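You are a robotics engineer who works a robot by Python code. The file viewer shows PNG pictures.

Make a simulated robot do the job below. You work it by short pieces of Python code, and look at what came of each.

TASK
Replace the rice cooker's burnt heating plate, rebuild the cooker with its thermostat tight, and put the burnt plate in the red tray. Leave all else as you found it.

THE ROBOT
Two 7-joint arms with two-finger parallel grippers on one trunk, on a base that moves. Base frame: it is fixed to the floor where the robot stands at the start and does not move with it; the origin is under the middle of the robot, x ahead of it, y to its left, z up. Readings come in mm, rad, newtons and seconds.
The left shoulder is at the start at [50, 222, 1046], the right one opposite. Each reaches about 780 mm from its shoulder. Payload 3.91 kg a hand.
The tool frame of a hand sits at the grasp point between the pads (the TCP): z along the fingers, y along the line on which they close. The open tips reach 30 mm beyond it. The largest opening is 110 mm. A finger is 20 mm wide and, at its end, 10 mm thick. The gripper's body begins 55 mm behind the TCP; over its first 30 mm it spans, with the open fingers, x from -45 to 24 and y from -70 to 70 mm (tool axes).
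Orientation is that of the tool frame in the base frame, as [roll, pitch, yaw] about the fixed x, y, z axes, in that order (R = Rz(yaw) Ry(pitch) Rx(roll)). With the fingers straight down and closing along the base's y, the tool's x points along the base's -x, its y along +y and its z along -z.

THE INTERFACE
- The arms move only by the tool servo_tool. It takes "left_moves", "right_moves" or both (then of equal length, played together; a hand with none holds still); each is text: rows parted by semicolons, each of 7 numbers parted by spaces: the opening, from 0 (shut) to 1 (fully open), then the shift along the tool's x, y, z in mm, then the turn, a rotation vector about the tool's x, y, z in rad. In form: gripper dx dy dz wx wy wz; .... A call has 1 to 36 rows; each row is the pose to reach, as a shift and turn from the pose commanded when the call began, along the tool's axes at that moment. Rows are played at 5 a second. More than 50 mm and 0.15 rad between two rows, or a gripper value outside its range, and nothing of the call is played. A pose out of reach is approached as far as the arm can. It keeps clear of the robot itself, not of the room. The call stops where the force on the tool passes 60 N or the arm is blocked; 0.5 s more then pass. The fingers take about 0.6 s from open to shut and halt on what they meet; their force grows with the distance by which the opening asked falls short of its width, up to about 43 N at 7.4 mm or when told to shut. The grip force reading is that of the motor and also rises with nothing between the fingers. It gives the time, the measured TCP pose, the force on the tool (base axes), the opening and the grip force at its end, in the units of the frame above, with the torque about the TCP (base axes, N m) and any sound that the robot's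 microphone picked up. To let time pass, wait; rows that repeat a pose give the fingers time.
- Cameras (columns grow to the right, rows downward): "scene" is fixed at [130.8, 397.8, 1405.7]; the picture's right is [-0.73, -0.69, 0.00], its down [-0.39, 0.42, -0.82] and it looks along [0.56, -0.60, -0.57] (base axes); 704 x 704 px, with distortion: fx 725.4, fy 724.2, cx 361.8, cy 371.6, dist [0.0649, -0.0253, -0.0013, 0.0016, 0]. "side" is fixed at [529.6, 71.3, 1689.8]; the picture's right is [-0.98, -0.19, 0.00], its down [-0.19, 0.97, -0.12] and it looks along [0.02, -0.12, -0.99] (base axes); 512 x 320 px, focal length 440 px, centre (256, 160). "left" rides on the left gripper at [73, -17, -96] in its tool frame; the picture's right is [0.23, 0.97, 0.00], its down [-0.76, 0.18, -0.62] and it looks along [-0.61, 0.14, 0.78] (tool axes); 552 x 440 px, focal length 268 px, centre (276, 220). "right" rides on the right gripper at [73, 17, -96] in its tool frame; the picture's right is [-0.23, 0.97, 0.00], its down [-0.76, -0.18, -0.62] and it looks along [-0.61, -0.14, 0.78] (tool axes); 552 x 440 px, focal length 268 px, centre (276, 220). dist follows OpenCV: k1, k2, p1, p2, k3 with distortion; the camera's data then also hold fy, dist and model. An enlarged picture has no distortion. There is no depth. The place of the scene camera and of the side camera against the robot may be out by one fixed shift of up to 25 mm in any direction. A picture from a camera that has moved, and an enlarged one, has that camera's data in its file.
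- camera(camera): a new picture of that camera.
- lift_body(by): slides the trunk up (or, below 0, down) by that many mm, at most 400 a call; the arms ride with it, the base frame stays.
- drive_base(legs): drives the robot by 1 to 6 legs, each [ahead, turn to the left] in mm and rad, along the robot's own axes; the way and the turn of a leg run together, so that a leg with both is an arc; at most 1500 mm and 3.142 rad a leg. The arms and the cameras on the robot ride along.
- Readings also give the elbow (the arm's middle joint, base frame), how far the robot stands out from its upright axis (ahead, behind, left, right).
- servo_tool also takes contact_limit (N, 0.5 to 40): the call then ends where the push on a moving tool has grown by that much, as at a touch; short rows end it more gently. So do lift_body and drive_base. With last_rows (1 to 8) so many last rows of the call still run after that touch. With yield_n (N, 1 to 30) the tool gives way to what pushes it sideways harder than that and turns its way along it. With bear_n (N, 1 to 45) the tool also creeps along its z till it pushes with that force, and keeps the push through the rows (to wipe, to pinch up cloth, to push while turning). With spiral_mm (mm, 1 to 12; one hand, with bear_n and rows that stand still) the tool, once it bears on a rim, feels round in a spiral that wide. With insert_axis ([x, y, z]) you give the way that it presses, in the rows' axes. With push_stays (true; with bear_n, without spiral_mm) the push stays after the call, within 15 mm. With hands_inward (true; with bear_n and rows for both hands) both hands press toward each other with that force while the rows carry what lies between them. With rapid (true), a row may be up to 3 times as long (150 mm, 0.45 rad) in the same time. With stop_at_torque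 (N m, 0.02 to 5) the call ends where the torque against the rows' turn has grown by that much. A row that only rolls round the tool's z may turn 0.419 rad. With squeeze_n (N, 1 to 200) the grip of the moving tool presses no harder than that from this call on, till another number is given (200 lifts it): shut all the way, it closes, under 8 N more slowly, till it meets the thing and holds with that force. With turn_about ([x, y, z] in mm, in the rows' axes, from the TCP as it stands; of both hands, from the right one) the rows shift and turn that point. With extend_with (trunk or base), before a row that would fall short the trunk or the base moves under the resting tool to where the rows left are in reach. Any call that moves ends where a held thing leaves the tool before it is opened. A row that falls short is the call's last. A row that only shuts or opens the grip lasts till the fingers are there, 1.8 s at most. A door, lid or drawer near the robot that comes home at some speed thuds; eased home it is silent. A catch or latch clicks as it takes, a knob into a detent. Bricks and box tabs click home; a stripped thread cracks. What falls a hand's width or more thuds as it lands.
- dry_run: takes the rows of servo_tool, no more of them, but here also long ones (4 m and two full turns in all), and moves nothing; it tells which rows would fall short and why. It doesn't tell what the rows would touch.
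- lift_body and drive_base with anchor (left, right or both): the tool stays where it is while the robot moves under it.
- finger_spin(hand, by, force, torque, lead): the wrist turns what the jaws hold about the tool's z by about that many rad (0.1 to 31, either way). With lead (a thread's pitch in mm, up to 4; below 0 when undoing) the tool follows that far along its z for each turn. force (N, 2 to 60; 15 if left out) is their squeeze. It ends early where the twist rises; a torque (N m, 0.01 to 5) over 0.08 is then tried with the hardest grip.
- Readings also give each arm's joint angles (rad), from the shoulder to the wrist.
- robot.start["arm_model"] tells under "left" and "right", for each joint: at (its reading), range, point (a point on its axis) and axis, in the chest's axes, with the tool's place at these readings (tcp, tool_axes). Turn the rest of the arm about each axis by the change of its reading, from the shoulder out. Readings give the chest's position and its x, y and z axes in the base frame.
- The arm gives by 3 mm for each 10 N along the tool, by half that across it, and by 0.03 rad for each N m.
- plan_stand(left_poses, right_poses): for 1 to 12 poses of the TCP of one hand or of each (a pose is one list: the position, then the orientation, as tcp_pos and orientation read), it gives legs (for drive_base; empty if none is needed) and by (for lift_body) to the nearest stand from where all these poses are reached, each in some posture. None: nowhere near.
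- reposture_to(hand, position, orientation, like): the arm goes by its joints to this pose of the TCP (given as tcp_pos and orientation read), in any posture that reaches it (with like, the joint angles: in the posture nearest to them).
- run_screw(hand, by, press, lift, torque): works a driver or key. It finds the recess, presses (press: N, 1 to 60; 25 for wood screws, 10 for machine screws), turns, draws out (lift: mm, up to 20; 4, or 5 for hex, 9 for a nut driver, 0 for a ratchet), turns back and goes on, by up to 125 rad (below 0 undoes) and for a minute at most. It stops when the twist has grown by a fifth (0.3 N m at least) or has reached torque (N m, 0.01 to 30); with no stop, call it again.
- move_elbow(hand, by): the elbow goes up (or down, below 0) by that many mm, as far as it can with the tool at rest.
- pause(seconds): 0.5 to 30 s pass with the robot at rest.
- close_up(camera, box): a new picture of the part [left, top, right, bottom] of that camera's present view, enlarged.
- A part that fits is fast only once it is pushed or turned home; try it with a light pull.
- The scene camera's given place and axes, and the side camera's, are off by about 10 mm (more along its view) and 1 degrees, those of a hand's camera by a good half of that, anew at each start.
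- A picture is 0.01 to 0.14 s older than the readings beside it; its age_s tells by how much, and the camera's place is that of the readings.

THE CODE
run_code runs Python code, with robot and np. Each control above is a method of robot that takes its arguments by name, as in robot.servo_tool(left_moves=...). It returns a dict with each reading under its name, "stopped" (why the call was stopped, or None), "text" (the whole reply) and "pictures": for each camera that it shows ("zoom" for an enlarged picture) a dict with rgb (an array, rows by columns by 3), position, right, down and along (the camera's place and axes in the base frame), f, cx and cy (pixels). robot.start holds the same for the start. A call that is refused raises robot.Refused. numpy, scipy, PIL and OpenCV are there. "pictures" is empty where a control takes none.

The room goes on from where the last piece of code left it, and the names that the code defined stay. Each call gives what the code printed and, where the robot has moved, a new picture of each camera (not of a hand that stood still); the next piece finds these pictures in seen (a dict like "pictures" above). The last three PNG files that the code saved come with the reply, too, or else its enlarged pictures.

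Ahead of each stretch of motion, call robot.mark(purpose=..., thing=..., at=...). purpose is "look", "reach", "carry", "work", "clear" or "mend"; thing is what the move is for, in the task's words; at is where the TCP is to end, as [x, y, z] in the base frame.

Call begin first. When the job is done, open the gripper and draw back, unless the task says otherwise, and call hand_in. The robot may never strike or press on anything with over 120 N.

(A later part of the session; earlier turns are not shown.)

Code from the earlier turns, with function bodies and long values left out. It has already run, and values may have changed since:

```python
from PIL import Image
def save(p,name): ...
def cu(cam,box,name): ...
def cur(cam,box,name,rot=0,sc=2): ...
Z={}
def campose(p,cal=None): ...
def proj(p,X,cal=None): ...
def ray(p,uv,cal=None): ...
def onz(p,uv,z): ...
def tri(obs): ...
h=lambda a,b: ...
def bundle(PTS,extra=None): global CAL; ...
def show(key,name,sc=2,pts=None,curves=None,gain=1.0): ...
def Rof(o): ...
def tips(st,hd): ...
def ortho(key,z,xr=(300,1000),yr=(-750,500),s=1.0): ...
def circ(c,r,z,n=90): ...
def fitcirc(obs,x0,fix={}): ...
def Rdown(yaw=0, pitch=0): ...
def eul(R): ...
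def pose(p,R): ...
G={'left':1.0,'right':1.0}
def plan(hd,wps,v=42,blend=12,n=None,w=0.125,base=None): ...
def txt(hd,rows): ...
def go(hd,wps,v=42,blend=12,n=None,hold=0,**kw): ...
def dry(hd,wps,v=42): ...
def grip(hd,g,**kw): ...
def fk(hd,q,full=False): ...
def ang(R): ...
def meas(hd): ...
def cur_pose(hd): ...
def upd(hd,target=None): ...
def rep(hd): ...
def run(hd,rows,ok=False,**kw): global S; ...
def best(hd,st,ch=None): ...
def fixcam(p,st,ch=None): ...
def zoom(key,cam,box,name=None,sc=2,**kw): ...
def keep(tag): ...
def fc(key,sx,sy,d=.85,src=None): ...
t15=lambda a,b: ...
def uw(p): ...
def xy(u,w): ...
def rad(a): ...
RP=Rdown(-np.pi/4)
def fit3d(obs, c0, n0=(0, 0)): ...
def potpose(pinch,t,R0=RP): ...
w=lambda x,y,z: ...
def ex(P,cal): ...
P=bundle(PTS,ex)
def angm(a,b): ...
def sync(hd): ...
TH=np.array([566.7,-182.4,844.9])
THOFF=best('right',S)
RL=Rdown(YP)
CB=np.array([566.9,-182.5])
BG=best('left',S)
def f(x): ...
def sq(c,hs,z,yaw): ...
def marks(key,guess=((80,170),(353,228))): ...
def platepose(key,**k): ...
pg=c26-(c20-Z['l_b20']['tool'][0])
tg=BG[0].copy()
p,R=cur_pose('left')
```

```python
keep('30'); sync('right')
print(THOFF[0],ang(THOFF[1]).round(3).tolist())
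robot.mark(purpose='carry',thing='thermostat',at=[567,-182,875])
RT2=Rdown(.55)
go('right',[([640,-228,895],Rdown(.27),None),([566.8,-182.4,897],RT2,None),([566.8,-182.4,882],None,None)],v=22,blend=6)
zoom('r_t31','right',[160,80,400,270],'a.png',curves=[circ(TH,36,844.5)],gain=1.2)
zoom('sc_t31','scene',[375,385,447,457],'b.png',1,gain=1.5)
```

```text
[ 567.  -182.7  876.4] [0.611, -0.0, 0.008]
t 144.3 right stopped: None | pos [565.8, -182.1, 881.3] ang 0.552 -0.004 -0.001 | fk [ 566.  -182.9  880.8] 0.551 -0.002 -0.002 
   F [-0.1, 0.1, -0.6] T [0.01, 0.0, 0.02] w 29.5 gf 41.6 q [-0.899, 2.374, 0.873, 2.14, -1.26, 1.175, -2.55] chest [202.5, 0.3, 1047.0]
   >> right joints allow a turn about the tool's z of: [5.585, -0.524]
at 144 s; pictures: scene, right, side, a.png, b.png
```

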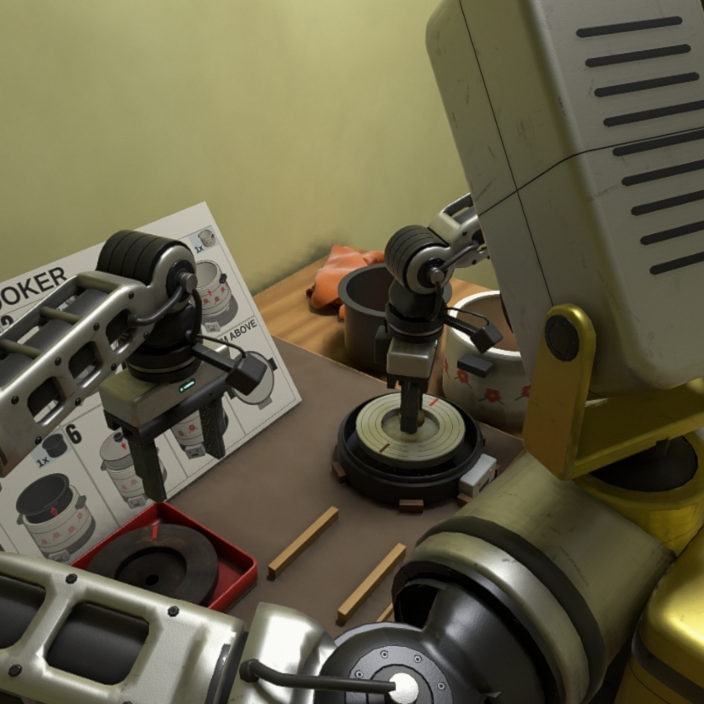

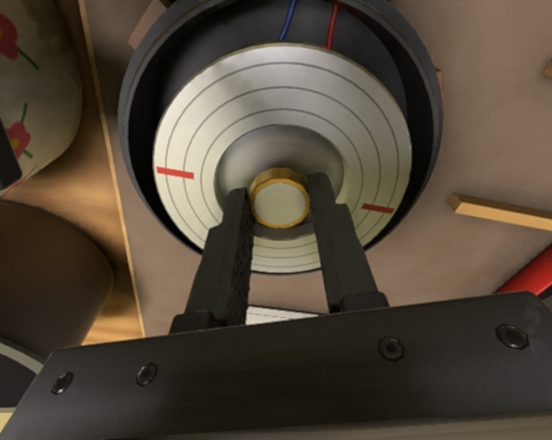

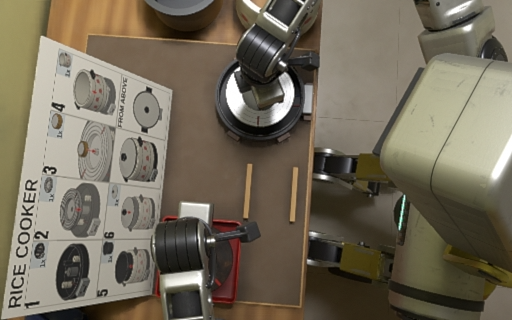

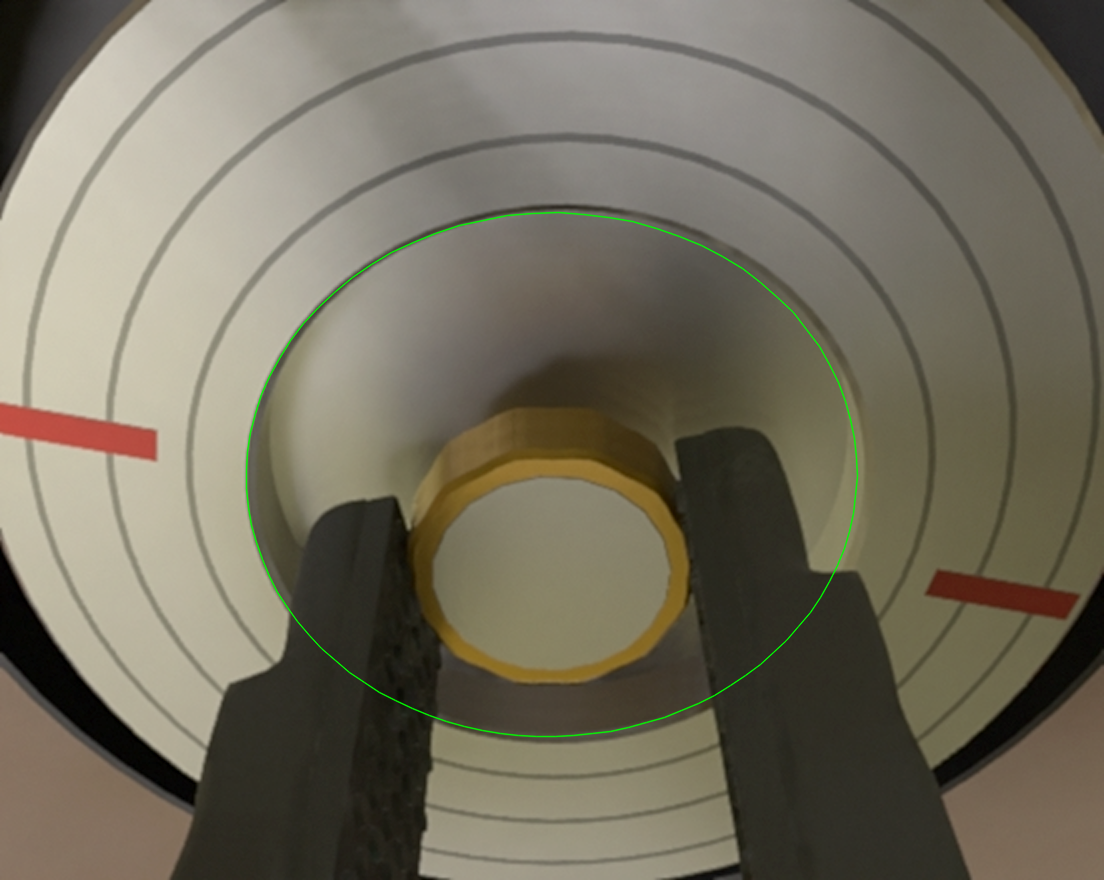

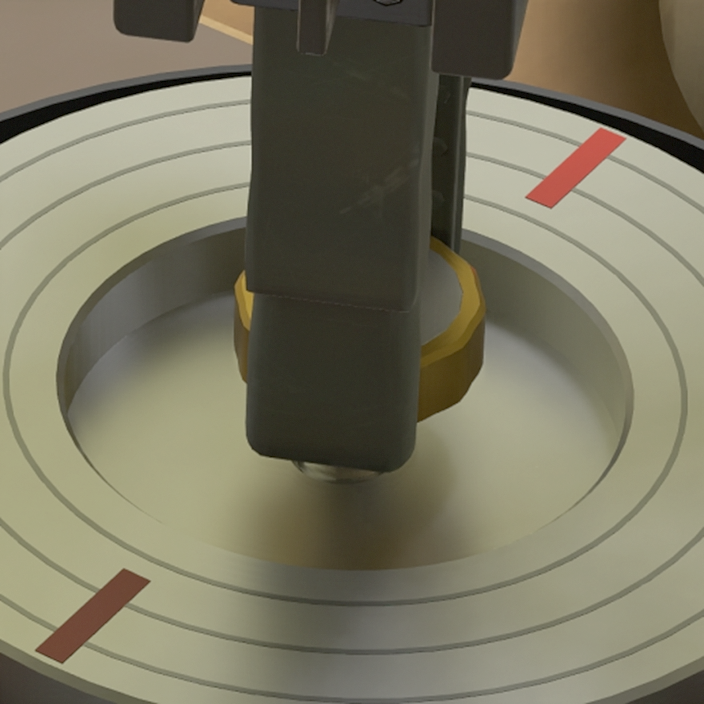

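```python
disc=[('r_t31',h(*u)) for u in [(432,570),(670,568),(551,476),(551,670),(470,497),(637,637)]]
rd=fitcirc([('sc_t13',u) for u in [(248,330),(451,333),(350,268),(350,396)]],[567,-182,845,13],{2:844.9}); print(rd)
nut=fitcirc(disc,[566,-183,858,13],{3:rd[0][3]}); print(nut)
for u in [(234,308),(486,315)]: print(onz(Z['sc_t31'],u,nut[0][2]-1))
print('stud',onz(Z['sc_t30'],(347,337),844.5),P['stud'])
pm=(onz(Z['r_t31'],h(157,446),845)+onz(Z['r_t31'],h(931,582),845))/2; print('plate by hand cam',pm)
print('plate by scene',(onz(Z['sc_t30'],(538,154),845)+onz(Z['sc_t30'],(139,525),845))/2)
```

```text
(array([ 567.2, -182.8,  844.9,   13.1]), 0.06)
(array([ 565.9, -182.9,  858.8,   13.1]), 0.16)
[ 577.3 -171.3  857.8]
[ 553.1 -192.2  857.8]
stud [ 567.  -182.1  844.5] [ 567.1 -181.8  844.5]
plate by hand cam [ 566.4 -181.4  845. ]
plate by scene [ 567.3 -182.1  845. ]
at 144 s; pictures: none, as the robot has not moved
```

```python
sync('right'); p,R=cur_pose('right'); q=p+[.3,1.3,0]
go('right',[(q-[0,0,2],RT2,None),(q-[0,0,12],None,None)],v=1.6,blend=0,contact_limit=4,ok=True)
zoom('r_t32','right',[160,80,400,270],'a.png',curves=[circ(TH,36,844.5)],gain=1.2)
zoom('sc_t32','scene',[375,385,447,457],'b.png',1,gain=1.5)
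```

```text
t 146.3 right stopped: stopped in row 7 (right hand): the force on the tool changed by as much as was asked; the commanded pose now lies on the row's line, as far along as the tool got | pos [568.0, -180.5, 876.7] ang 0.552 -0.000 0.003 | fk [ 566.6 -181.4  875.1] 0.552 0.001 -0.001 
   F [0.4, -0.2, 0.4] T [-0.01, 0.0, -0.01] w 29.5 gf 41.8 q [-0.913, 2.384, 0.867, 2.136, -1.269, 1.161, -2.546] chest [202.4, 0.3, 1047.0]
   >> right joints allow a turn about the tool's z of: [5.585, -0.524]
   >> stopped in row 7 (right hand): the force on the tool changed by as much as was asked; the commanded pose now lies on the row's line, as far along as the tool got
at 146 s; pictures: scene, right, side, a.png, b.png
```

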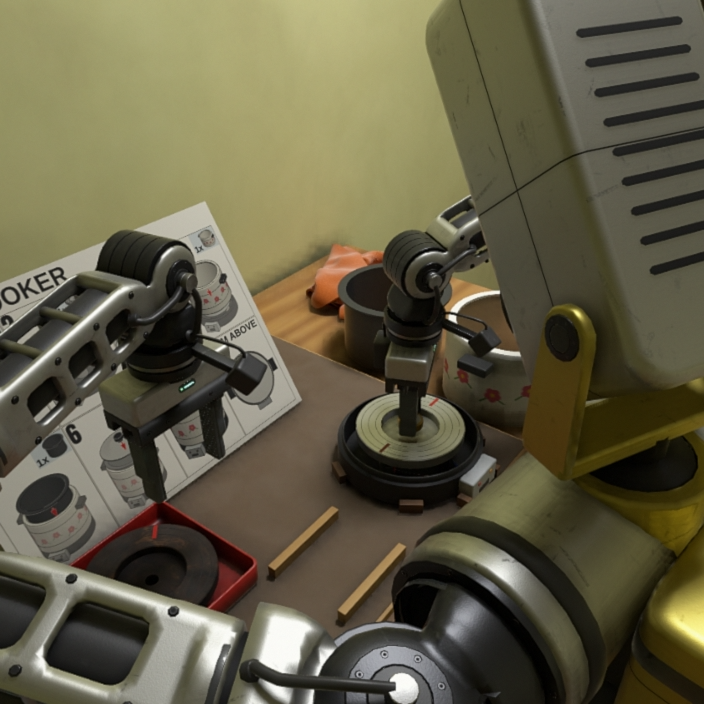

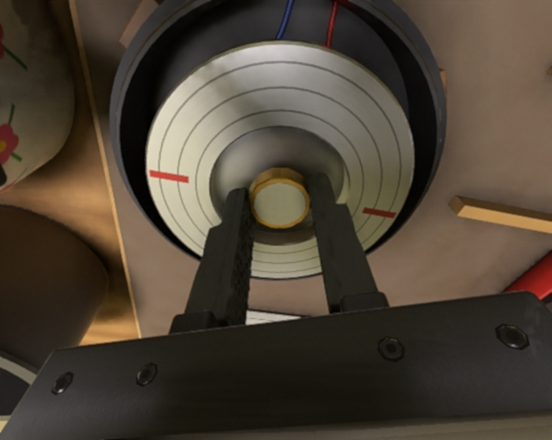

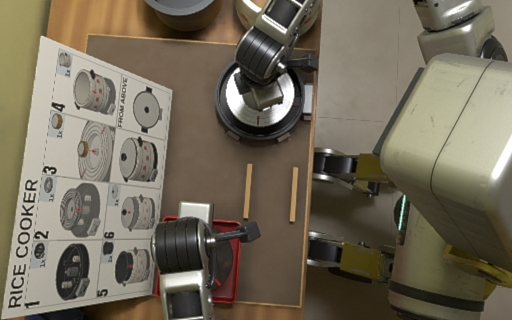

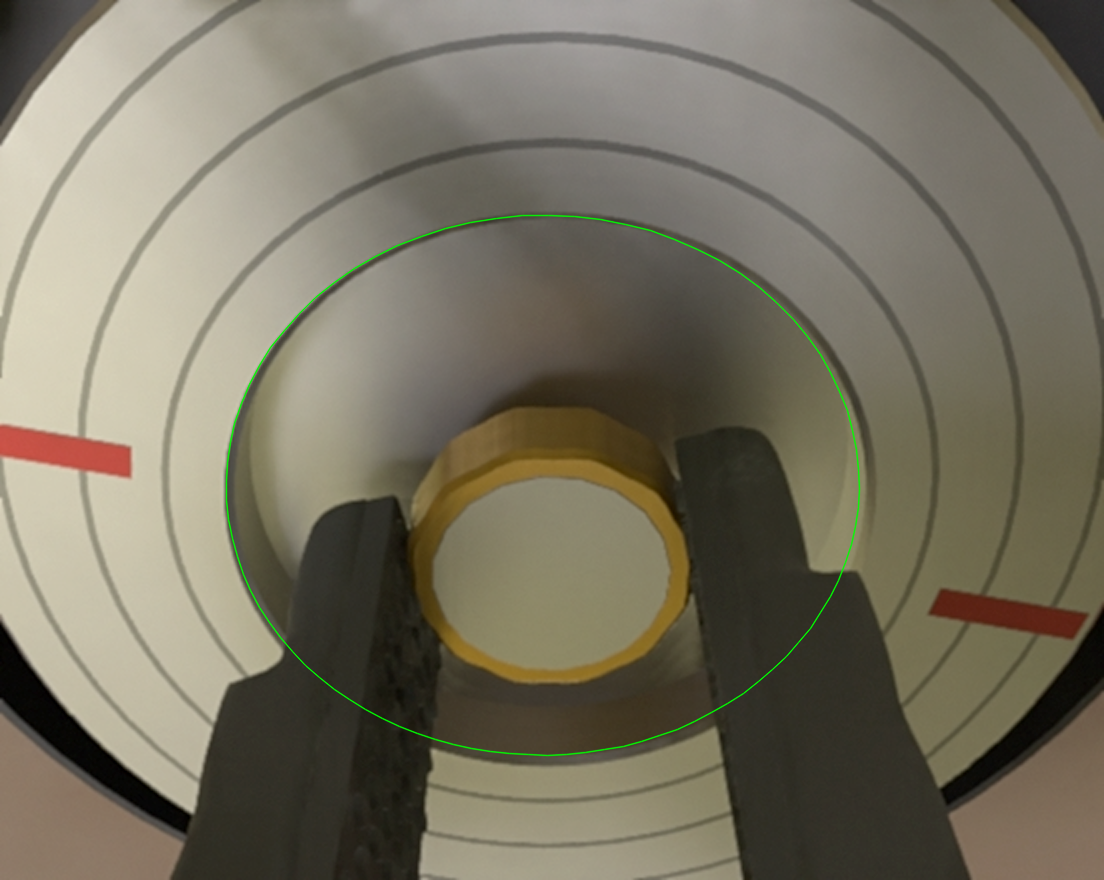

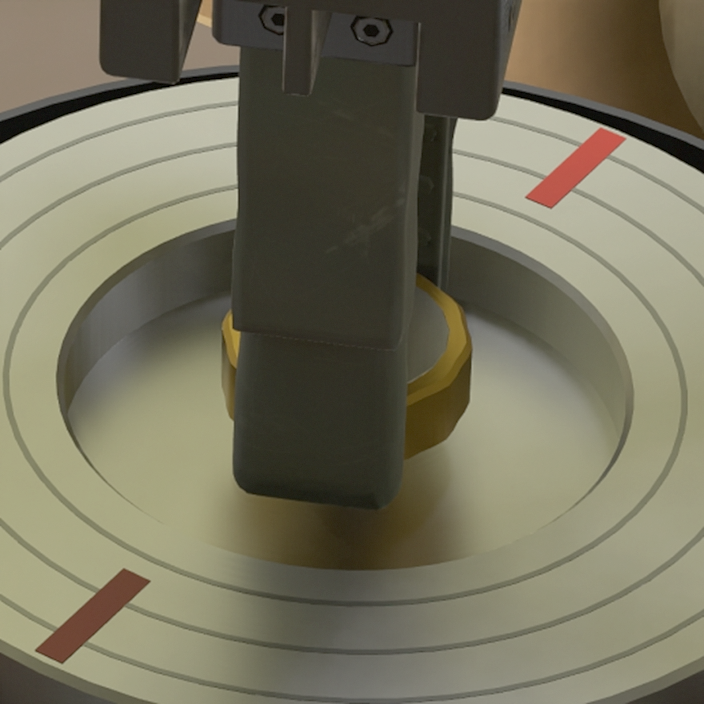

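```python
robot.mark(purpose='work',thing='thermostat',at=[567,-182,868])
an=np.cumsum([.12,.22]+[.3]*12+[.2,.1])
S=robot.servo_tool(right_moves='; '.join('0 0 0 %.2f 0 0 %.3f'%(a/(2*np.pi)*2,a) for a in an),bear_n=4,stop_at_torque=.15); sync('right'); rep('right')
zoom('r_t33','right',[160,80,400,270],'a.png',curves=[circ(TH,36,844.5)],gain=1.2)
zoom('sc_t33','scene',[375,385,447,457],'b.png',1,gain=1.5)
```

```text
t 149.9 right stopped: None | pos [566.0, -180.4, 869.8] ang 2.587 0.003 -0.000 | fk [ 566.9 -181.7  870.4] 2.586 0.003 0.001 
   F [-1.9, -2.9, 3.3] T [0.0, -0.02, 0.05] w 29.5 gf 41.7 q [-0.71, 2.578, 0.578, 2.135, -1.08, 0.906, 1.587] chest [203.0, 0.9, 1047.5]
   >> right joints allow a turn about the tool's z of: [1.396, -4.712]
at 150 s; pictures: scene, right, side, a.png, b.png
```

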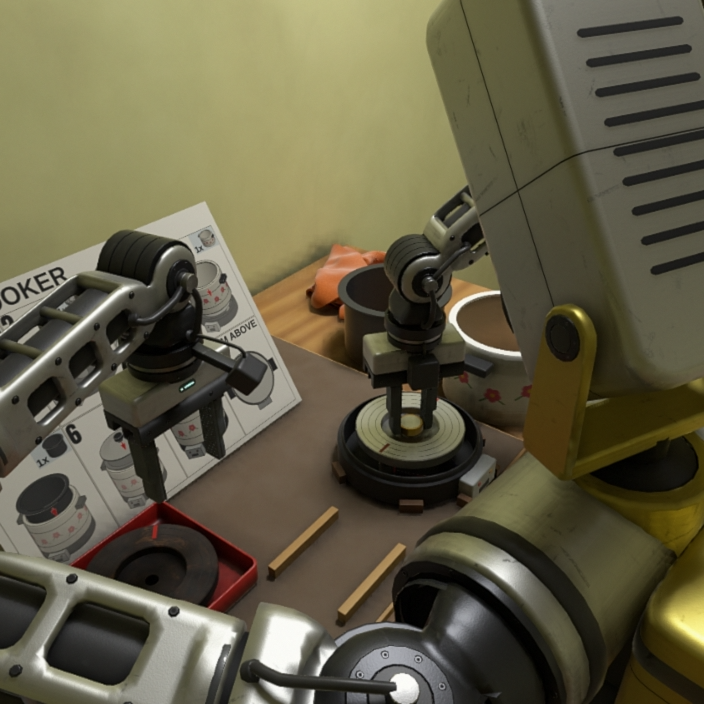

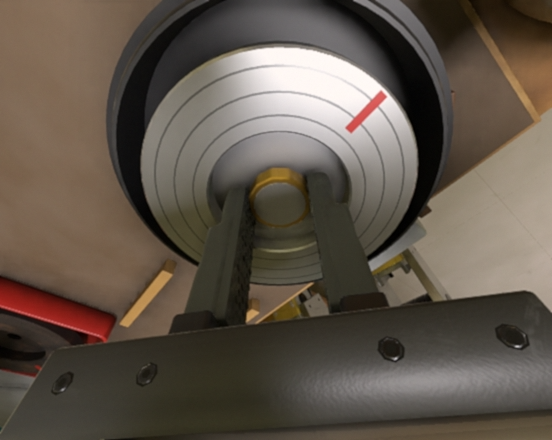

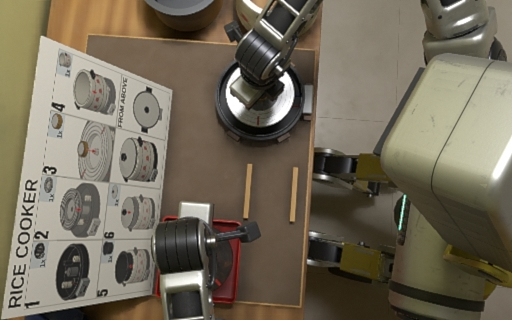

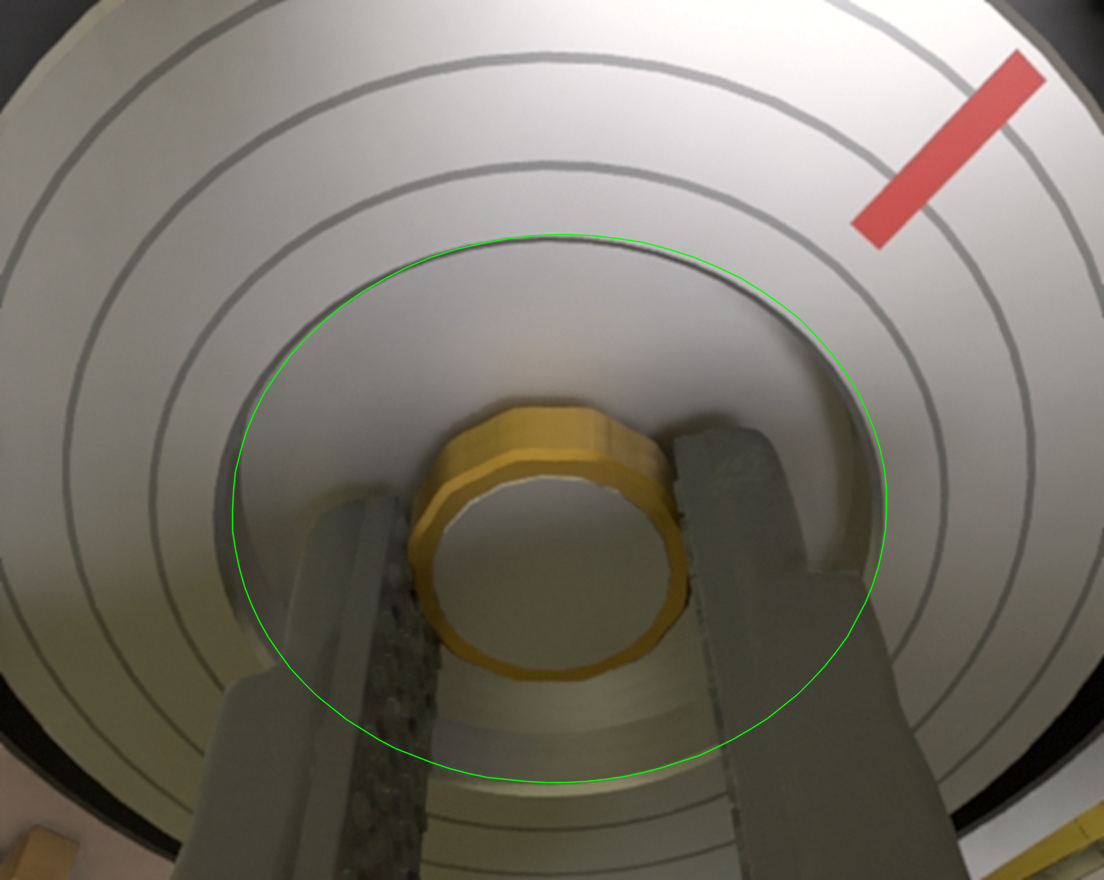

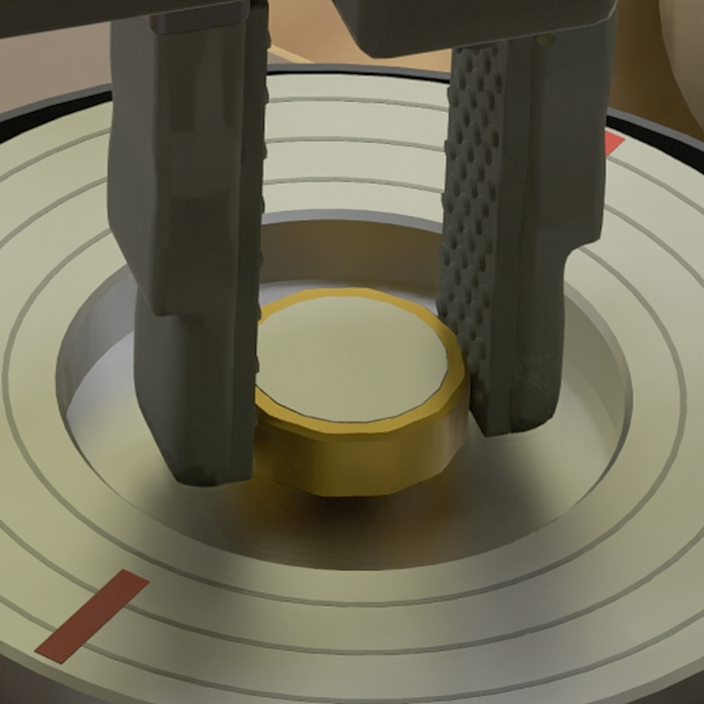

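```python
S=robot.finger_spin(hand='right',by=18,force=25,torque=.2,lead=2); sync('right'); rep('right'); G['right']=S['right_width']/110
zoom('r_t34','right',[160,80,400,270],'a.png',curves=[circ(TH,36,844.5)],gain=1.2)
zoom('sc_t34','scene',[375,390,447,462],'b.png',1,gain=1.5)
```

```text
t 189.5 right stopped: the twist at the wrist rose to the torque asked for | pos [566.4, -181.8, 866.4] ang -2.172 0.009 0.006 | fk [ 566.5 -182.4  866.1] -2.171 0.009 0.005 
   F [0.3, 0.0, 0.4] T [0.02, -0.01, 0.0] w 46.1 gf 0.0 q [-0.831, 2.459, 0.724, 2.133, -1.206, 1.037, 0.133] chest [203.3, 1.0, 1047.5]
   >> left_mean force: [-0.34, -0.2, -0.05]
   >> right_mean force: [-0.11, 0.29, 0.1]
   >> fingers rolled: 15.237
   >> strokes: 7
   >> stopped: the twist at the wrist rose to the torque asked for
at 190 s; pictures: scene, right, side, a.png, b.png
```

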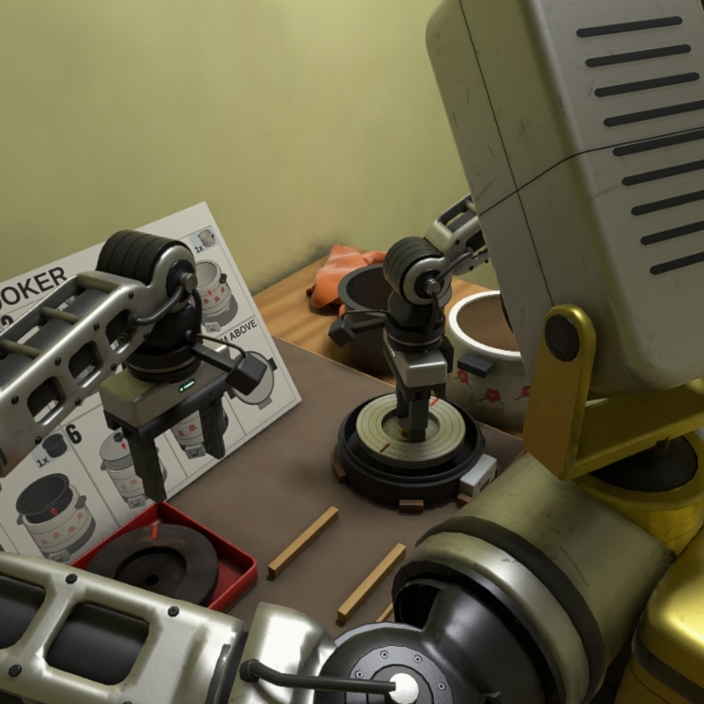

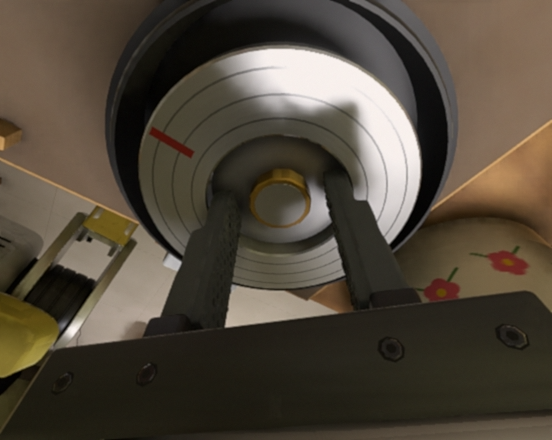

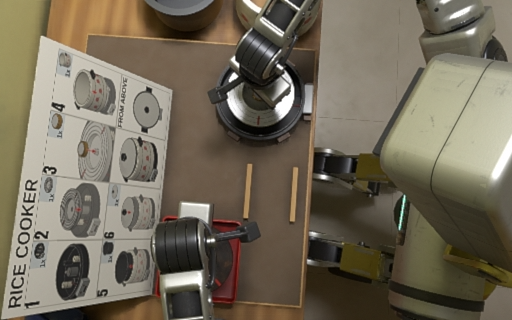

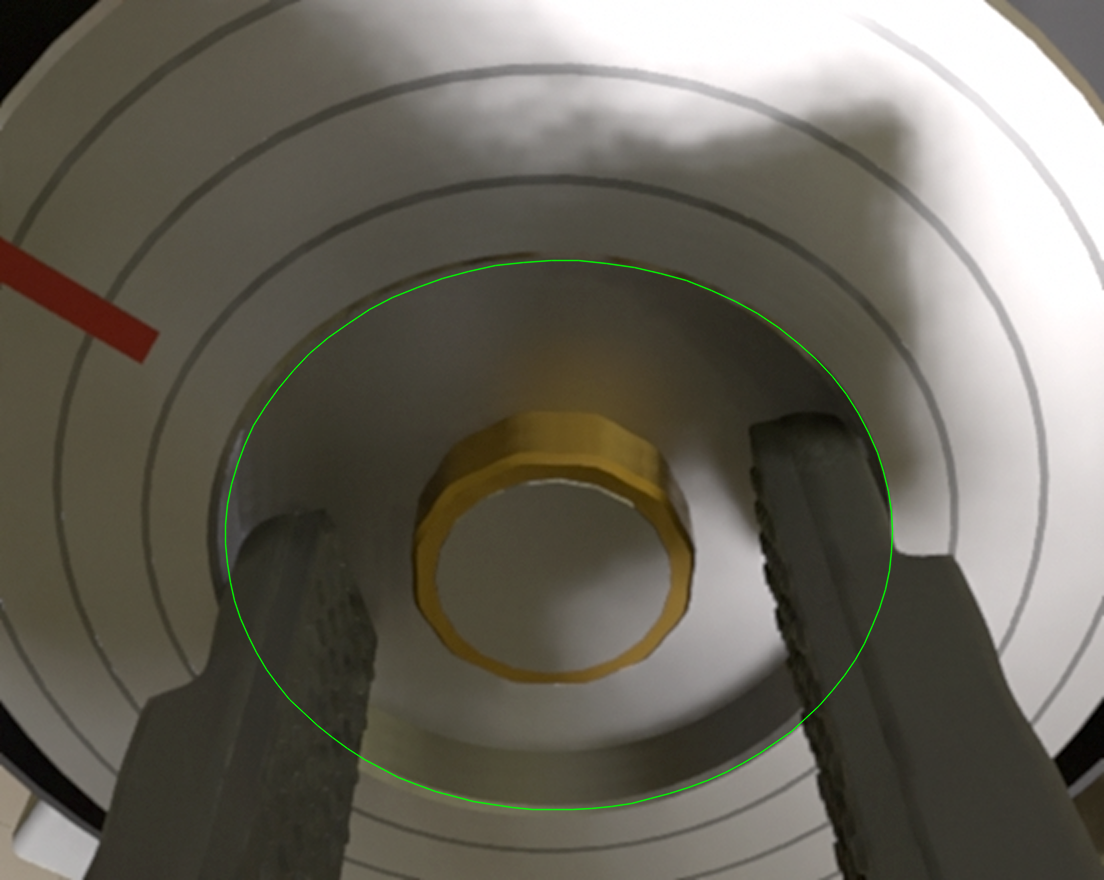

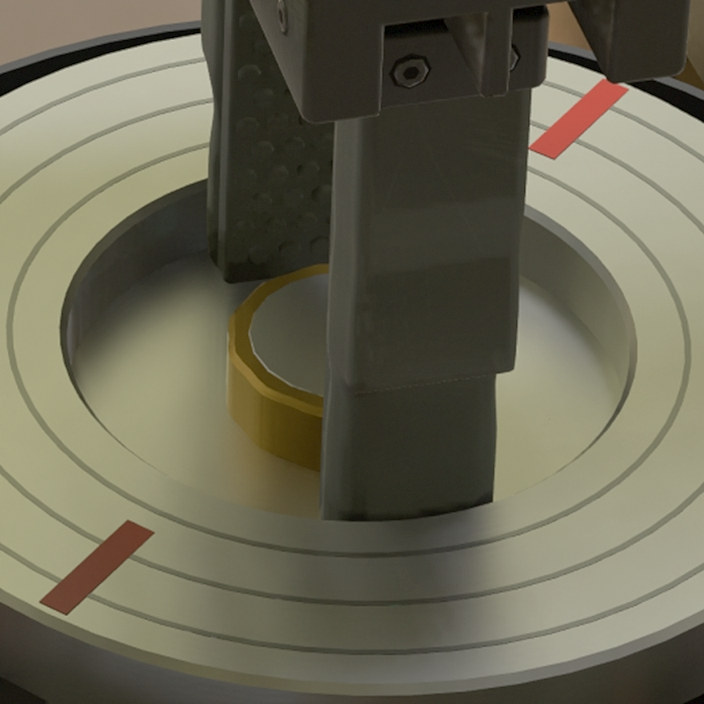

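```python
grip('right',0)
y0=ang(best('right',S)[1])[0]
S=robot.servo_tool(right_moves='; '.join('0 0 0 0 0 0 %.3f'%(.02*(i+1)) for i in range(22)),stop_at_torque=.36); sync('right'); rep('right')
print('turned',y0-ang(best('right',S)[1])[0])
zoom('r_t35','right',[160,80,400,270],'a.png',curves=[circ(TH,36,844.5)],gain=1.2)
zoom('sc_t35','scene',[375,390,447,462],'b.png',1,gain=1.5)
```

```text
t 190.1 right stopped: None | pos [566.4, -181.8, 866.4] ang -2.172 0.009 0.006 | fk [ 566.5 -182.4  866.1] -2.171 0.009 0.005 
   F [-0.1, 0.2, -0.2] T [0.0, -0.04, -0.03] w 29.6 gf 43.2 q [-0.831, 2.459, 0.724, 2.133, -1.206, 1.037, 0.133] chest [203.3, 1.0, 1047.5]
   >> left_mean force: [-0.33, -0.42, 0.07]
   >> right_mean force: [-0.21, -0.23, 0.27]
   >> right joints allow a turn about the tool's z of: [2.793, -3.142]
t 191.2 right stopped: stopped in row 3 (right hand): the torque grew by the amount asked; the commanded pose is now the measured one | pos [566.4, -181.7, 866.4] ang -2.192 0.007 0.005 | fk [ 566.9 -182.1  866.2] -2.193 0.007 0.005 
   F [0.2, 0.6, 0.4] T [0.04, 0.14, -0.08] w 29.6 gf 43.2 q [-0.827, 2.463, 0.719, 2.133, -1.204, 1.031, 0.155] chest [203.3, 1.0, 1047.5]
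   >> right joints allow a turn about the tool's z of: [2.793, -3.142]
   >> stopped in row 3 (right hand): the torque grew by the amount asked; the commanded pose is now the measured one
turned 0.022743031539156355
at 191 s; pictures: scene, right, side, a.png, b.png
```

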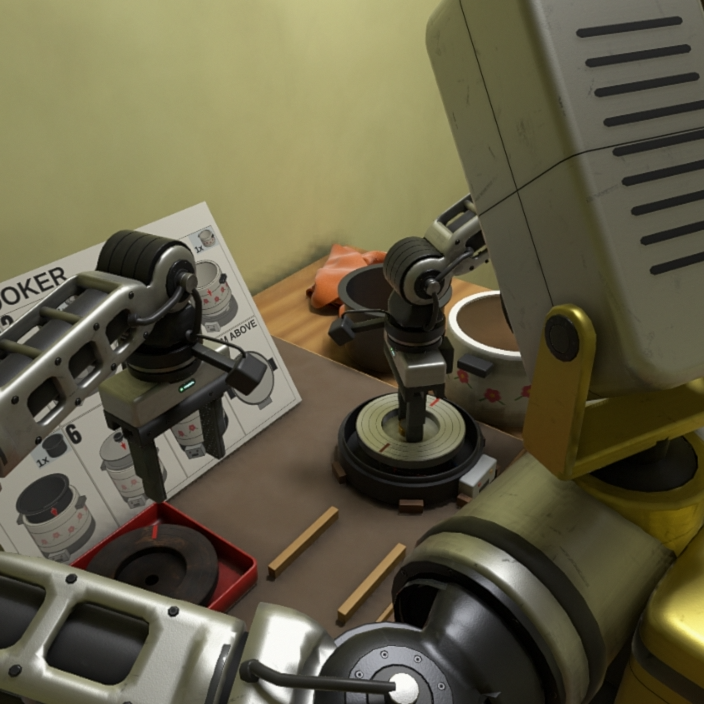

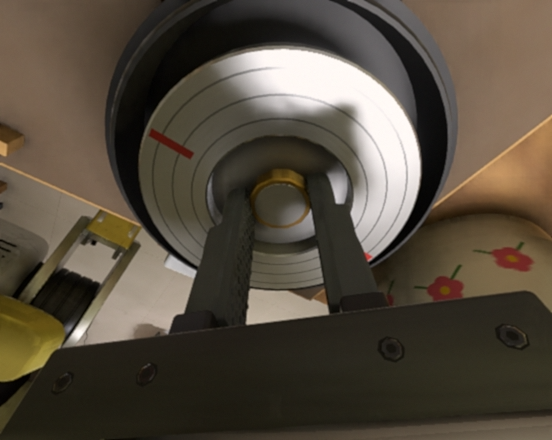

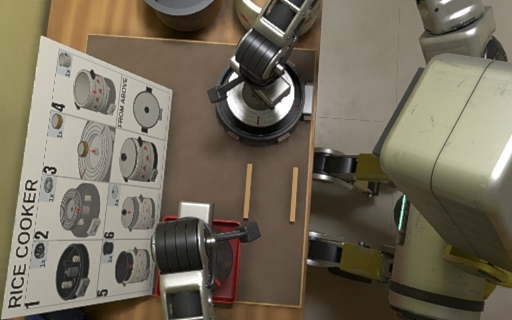

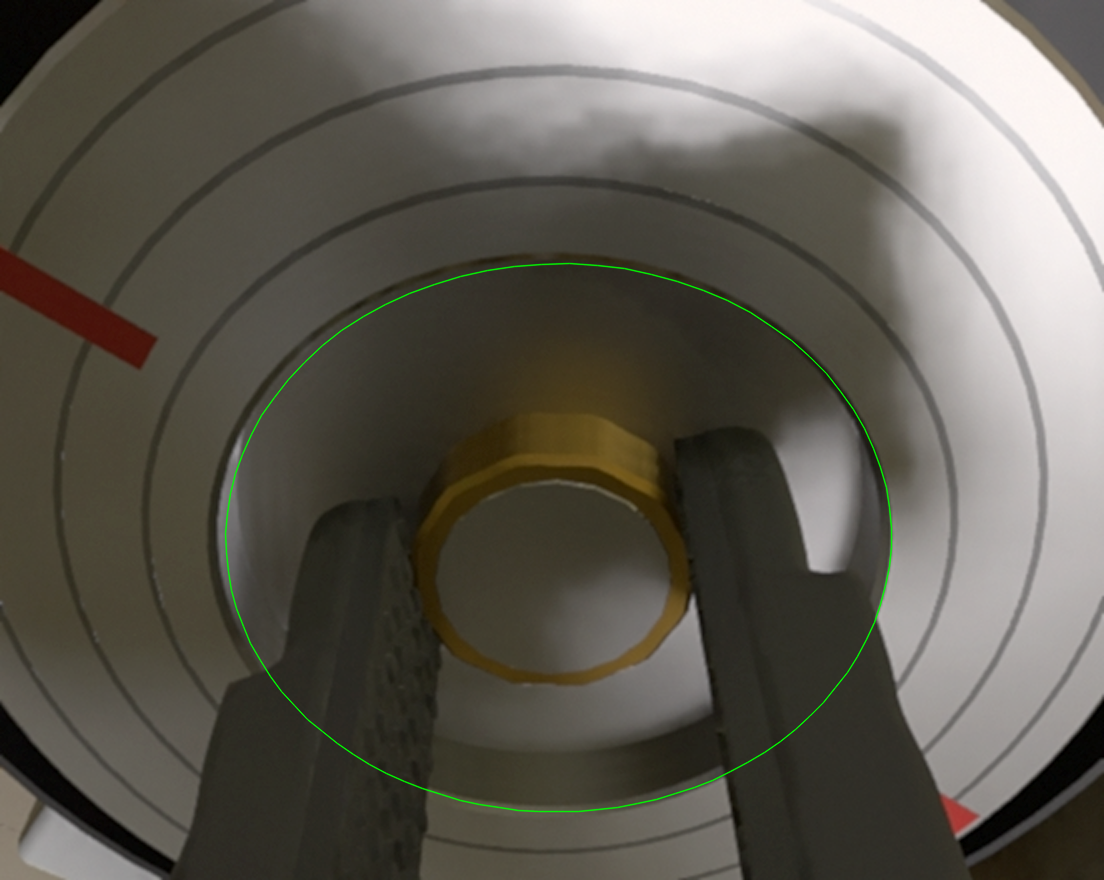

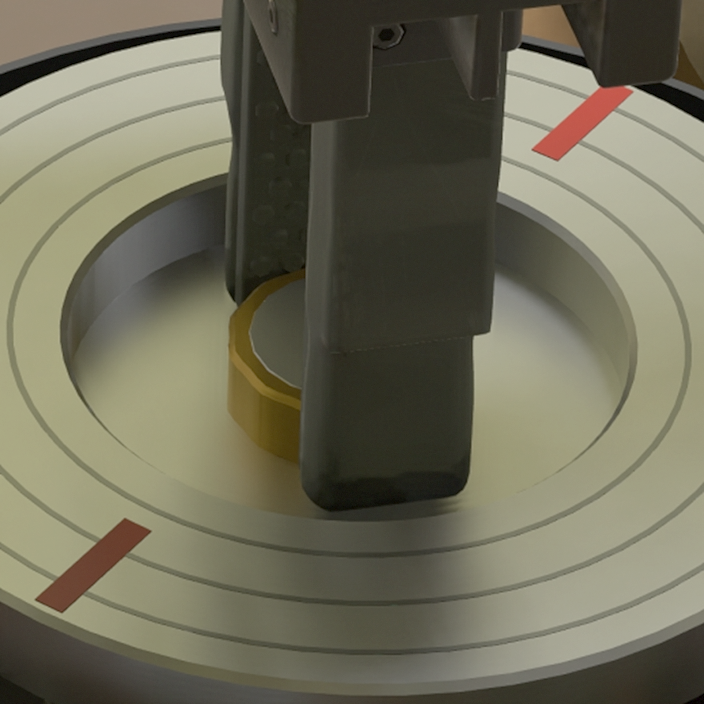

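```python
robot.mark(purpose='clear',thing='thermostat',at=[567,-182,930])
grip('right',.36)
p,R=cur_pose('right')
sg=np.array([510.2,-468.1,890.5])
robot.mark(purpose='reach',thing='cooker shell',at=sg.tolist())
wp=[([*p[:2],885],None,None),([*p[:2],940],Rdown(-1.95),None),([545,-290,962],Rdown(-1.45),.32),([*sg[:2],958],RP,.3),(sg,None,None)]
go('right',wp,v=38,blend=10)
zoom('sc_t36','scene',[375,390,447,462])
Image.fromarray(np.hstack([Z['sc_t13']['rgb'],Z['sc_t36']['rgb']])).save('a.png')
cs=sg[:2]+86.4*rad(np.pi/4)
zoom('r_s36','right',[200,0,552,320],'b.png',curves=[circ(cs,80,895),circ(cs,88,777)],gain=1.3)
zoom('sd_b36','side',[190,48,340,144],'c.png',2,gain=1.3)
```

```text
t 191.7 right stopped: None | pos [566.4, -181.7, 866.4] ang -2.183 0.006 0.004 | fk [ 566.9 -181.9  866.6] -2.184 0.007 0.005 
   F [-0.1, 0.3, 0.4] T [-0.04, -0.01, -0.03] w 39.7 gf 0.1 q [-0.827, 2.463, 0.721, 2.133, -1.204, 1.033, 0.147] chest [203.3, 1.0, 1047.5]
   >> left_mean force: [-0.12, -0.06, -0.09]
   >> right_mean force: [0.0, 0.04, 0.17]
   >> right joints allow a turn about the tool's z of: [2.793, -3.142]
t 195.3 right stopped: None | pos [510.1, -469.1, 891.7] ang -0.780 -0.000 -0.003 | fk [ 510.9 -469.4  890. ] -0.780 0.001 -0.004 
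   F [1.0, 0.2, 0.4] T [0.02, -0.02, -0.01] w 33.7 gf 0.1 q [-0.475, 1.339, 0.752, 1.965, -1.669, 1.894, -2.119] chest [203.3, 1.0, 1047.5]
   >> right joints allow a turn about the tool's z of: [5.061, -0.873]
at 195 s; pictures: scene, right, side, a.png, b.png, c.png
```

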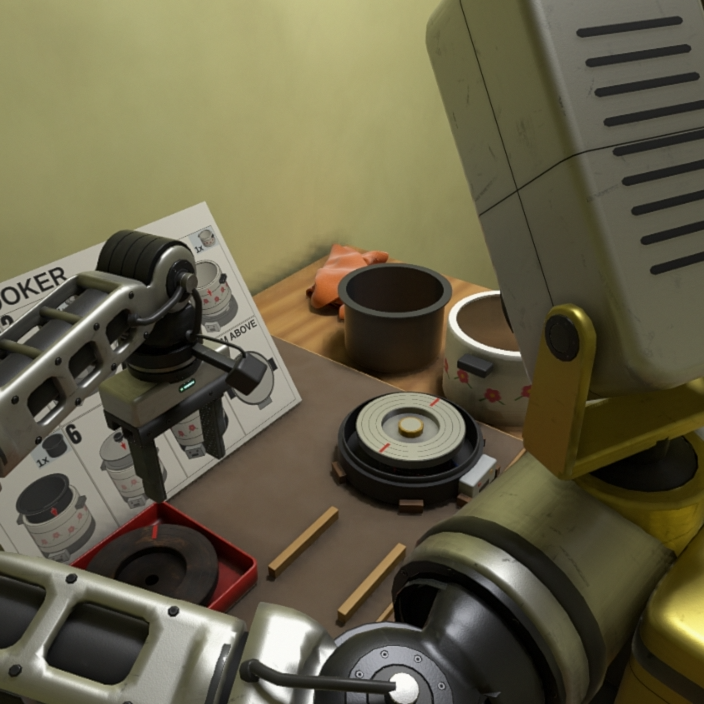

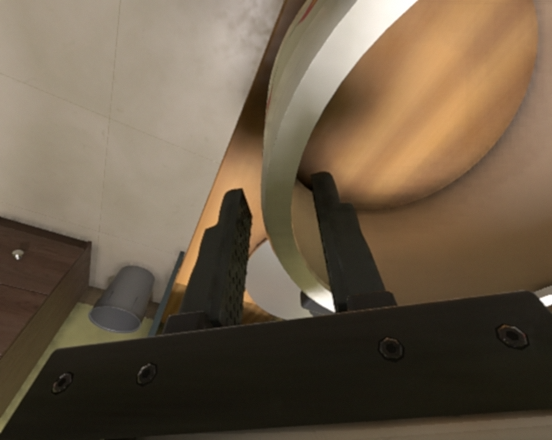

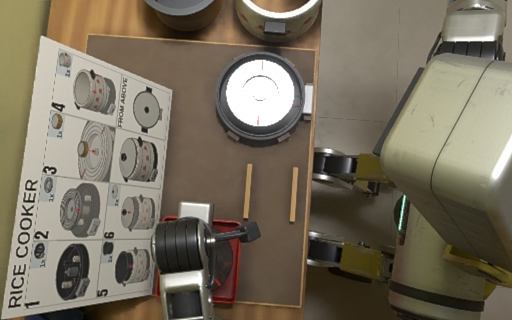

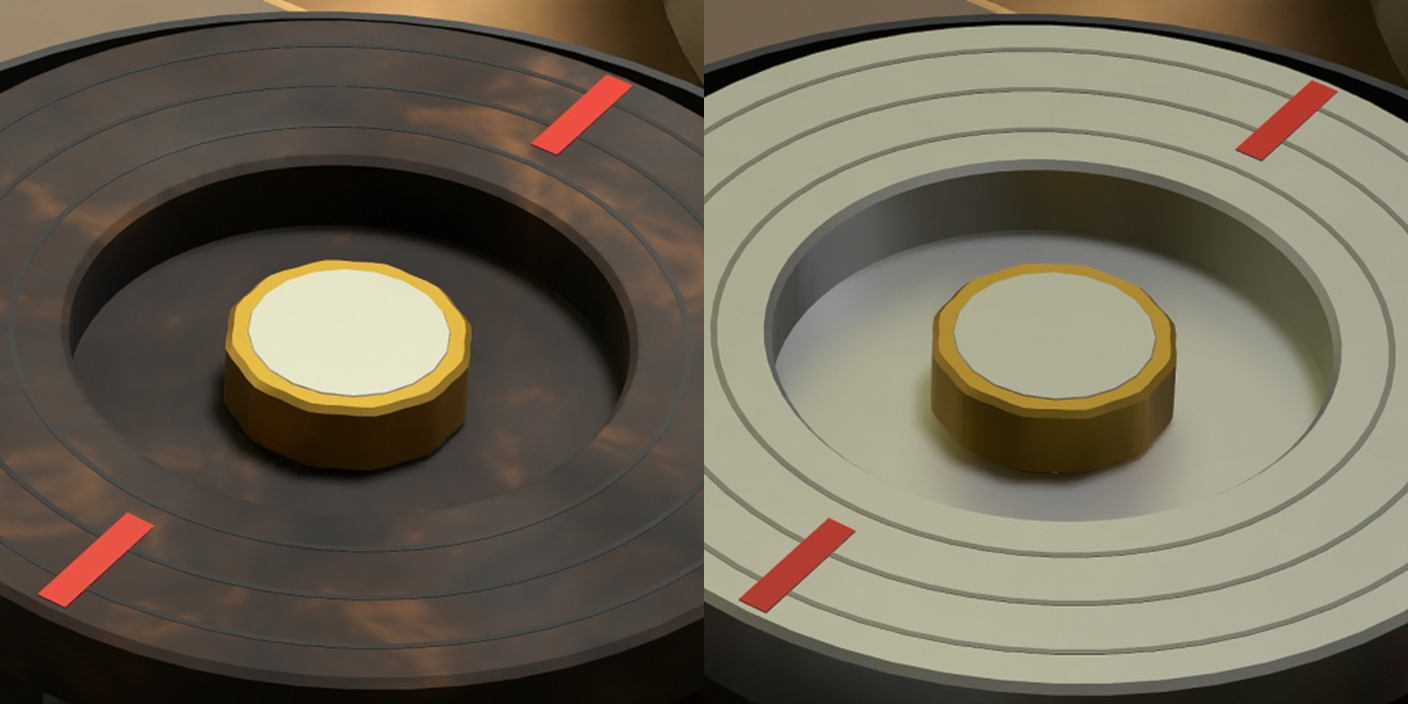

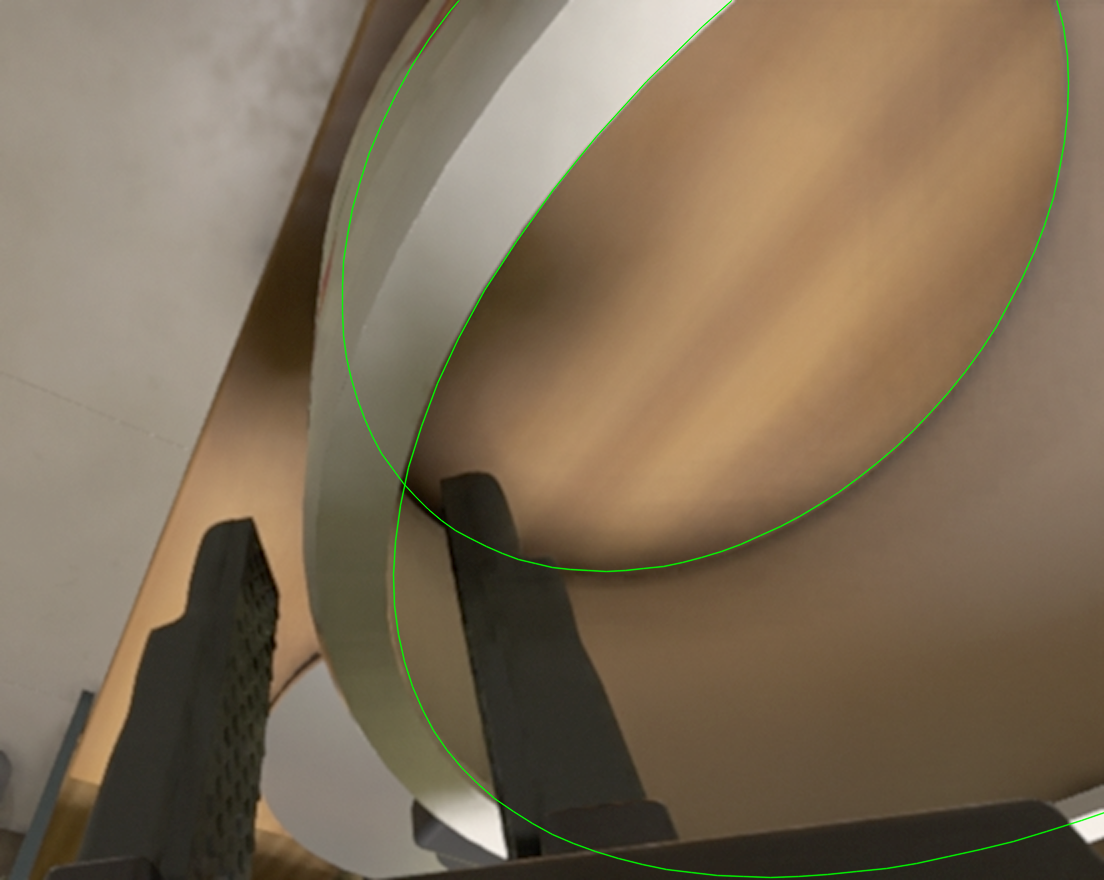

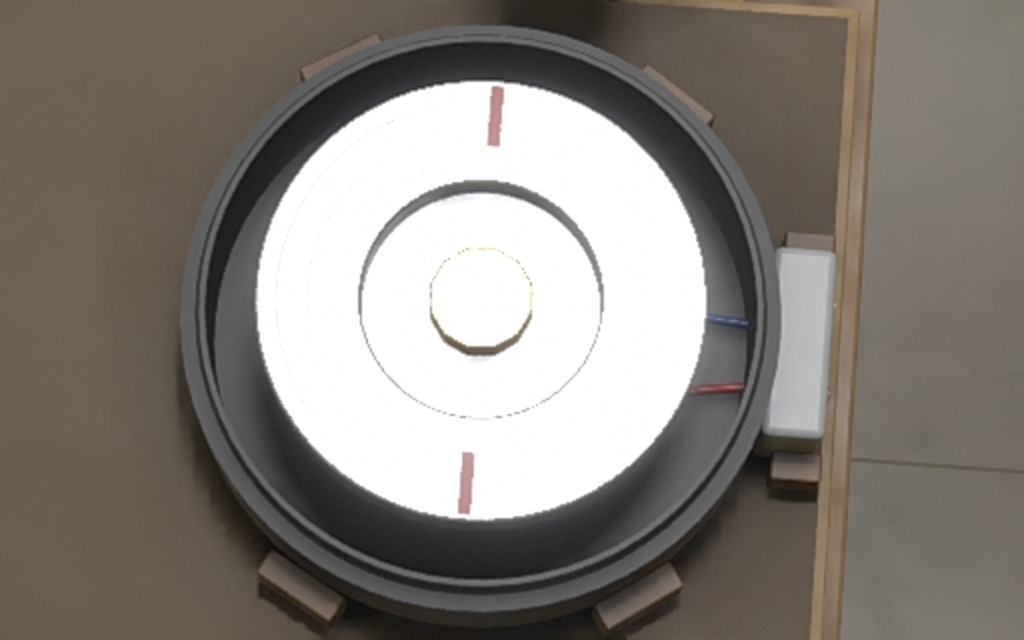

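```python
print(S['right_elbow'])
CB=np.array([566.8,-182.4]); ts=CB+86.4*rad(-3*np.pi/4)
sync('right')
run('right',[(.2,sg,RP),(0,sg,RP),(0,sg,RP)])
robot.mark(purpose='carry',thing='cooker shell',at=[float(ts[0]),float(ts[1]),938])
wp=[([*sg[:2],960],RP,None),([*(sg[:2]+(ts-sg[:2])*.2),982],None,None),([*ts,982],None,None),([*ts,953],None,None)]
dry('right',wp)
go('right',wp,v=26,blend=8)
zoom('r_s37','right',[280,0,552,230],'a.png',curves=[circ(CB,88,best('right',S)[0][2]-113.5)],gain=2)
zoom('sc_s37','scene',[325,365,505,525],'b.png',1.5,curves=[circ(CB,92.3,best('right',S)[0][2]-113.5)],gain=1.7)
zoom('sd_s37','side',[160,10,368,150],'c.png',2,curves=[circ(CB,92.3,best('right',S)[0][2]-113.5),circ(CB,80,best('right',S)[0][2]+4.5)],gain=1.3)
```

```text
[242.6, -514.3, 994.6]
t 196.2 right stopped: None | pos [511.7, -467.3, 891.0] ang -0.788 0.007 0.000 | fk [ 511.4 -467.9  890.6] -0.787 0.005 0.002 
   F [-1.5, -1.6, 1.6] T [0.02, -0.02, 0.08] w 12.1 gf 42.7 q [-0.473, 1.346, 0.747, 1.962, -1.658, 1.892, -2.107] chest [203.3, 1.0, 1047.5]
   >> left_mean force: [-0.08, 0.43, 0.02]
   >> right_mean force: [-1.36, -0.34, -0.04]
   >> right joints allow a turn about the tool's z of: [5.061, -0.873]
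10 every row is in reach
t 199.7 right stopped: None | pos [508.1, -242.6, 955.1] ang -0.792 -0.000 -0.004 | fk [ 506.3 -243.   952.8] -0.789 0.002 -0.003 
   F [-0.3, 0.6, -3.1] T [-0.25, 0.22, 0.01] w 12.1 gf 42.9 q [-0.641, 2.021, 0.935, 2.314, -1.148, 1.504, -1.299] chest [202.6, 1.5, 1047.6]
   >> right joints allow a turn about the tool's z of: [4.712, -1.745]
at 200 s; pictures: scene, right, side, a.png, b.png, c.png
```

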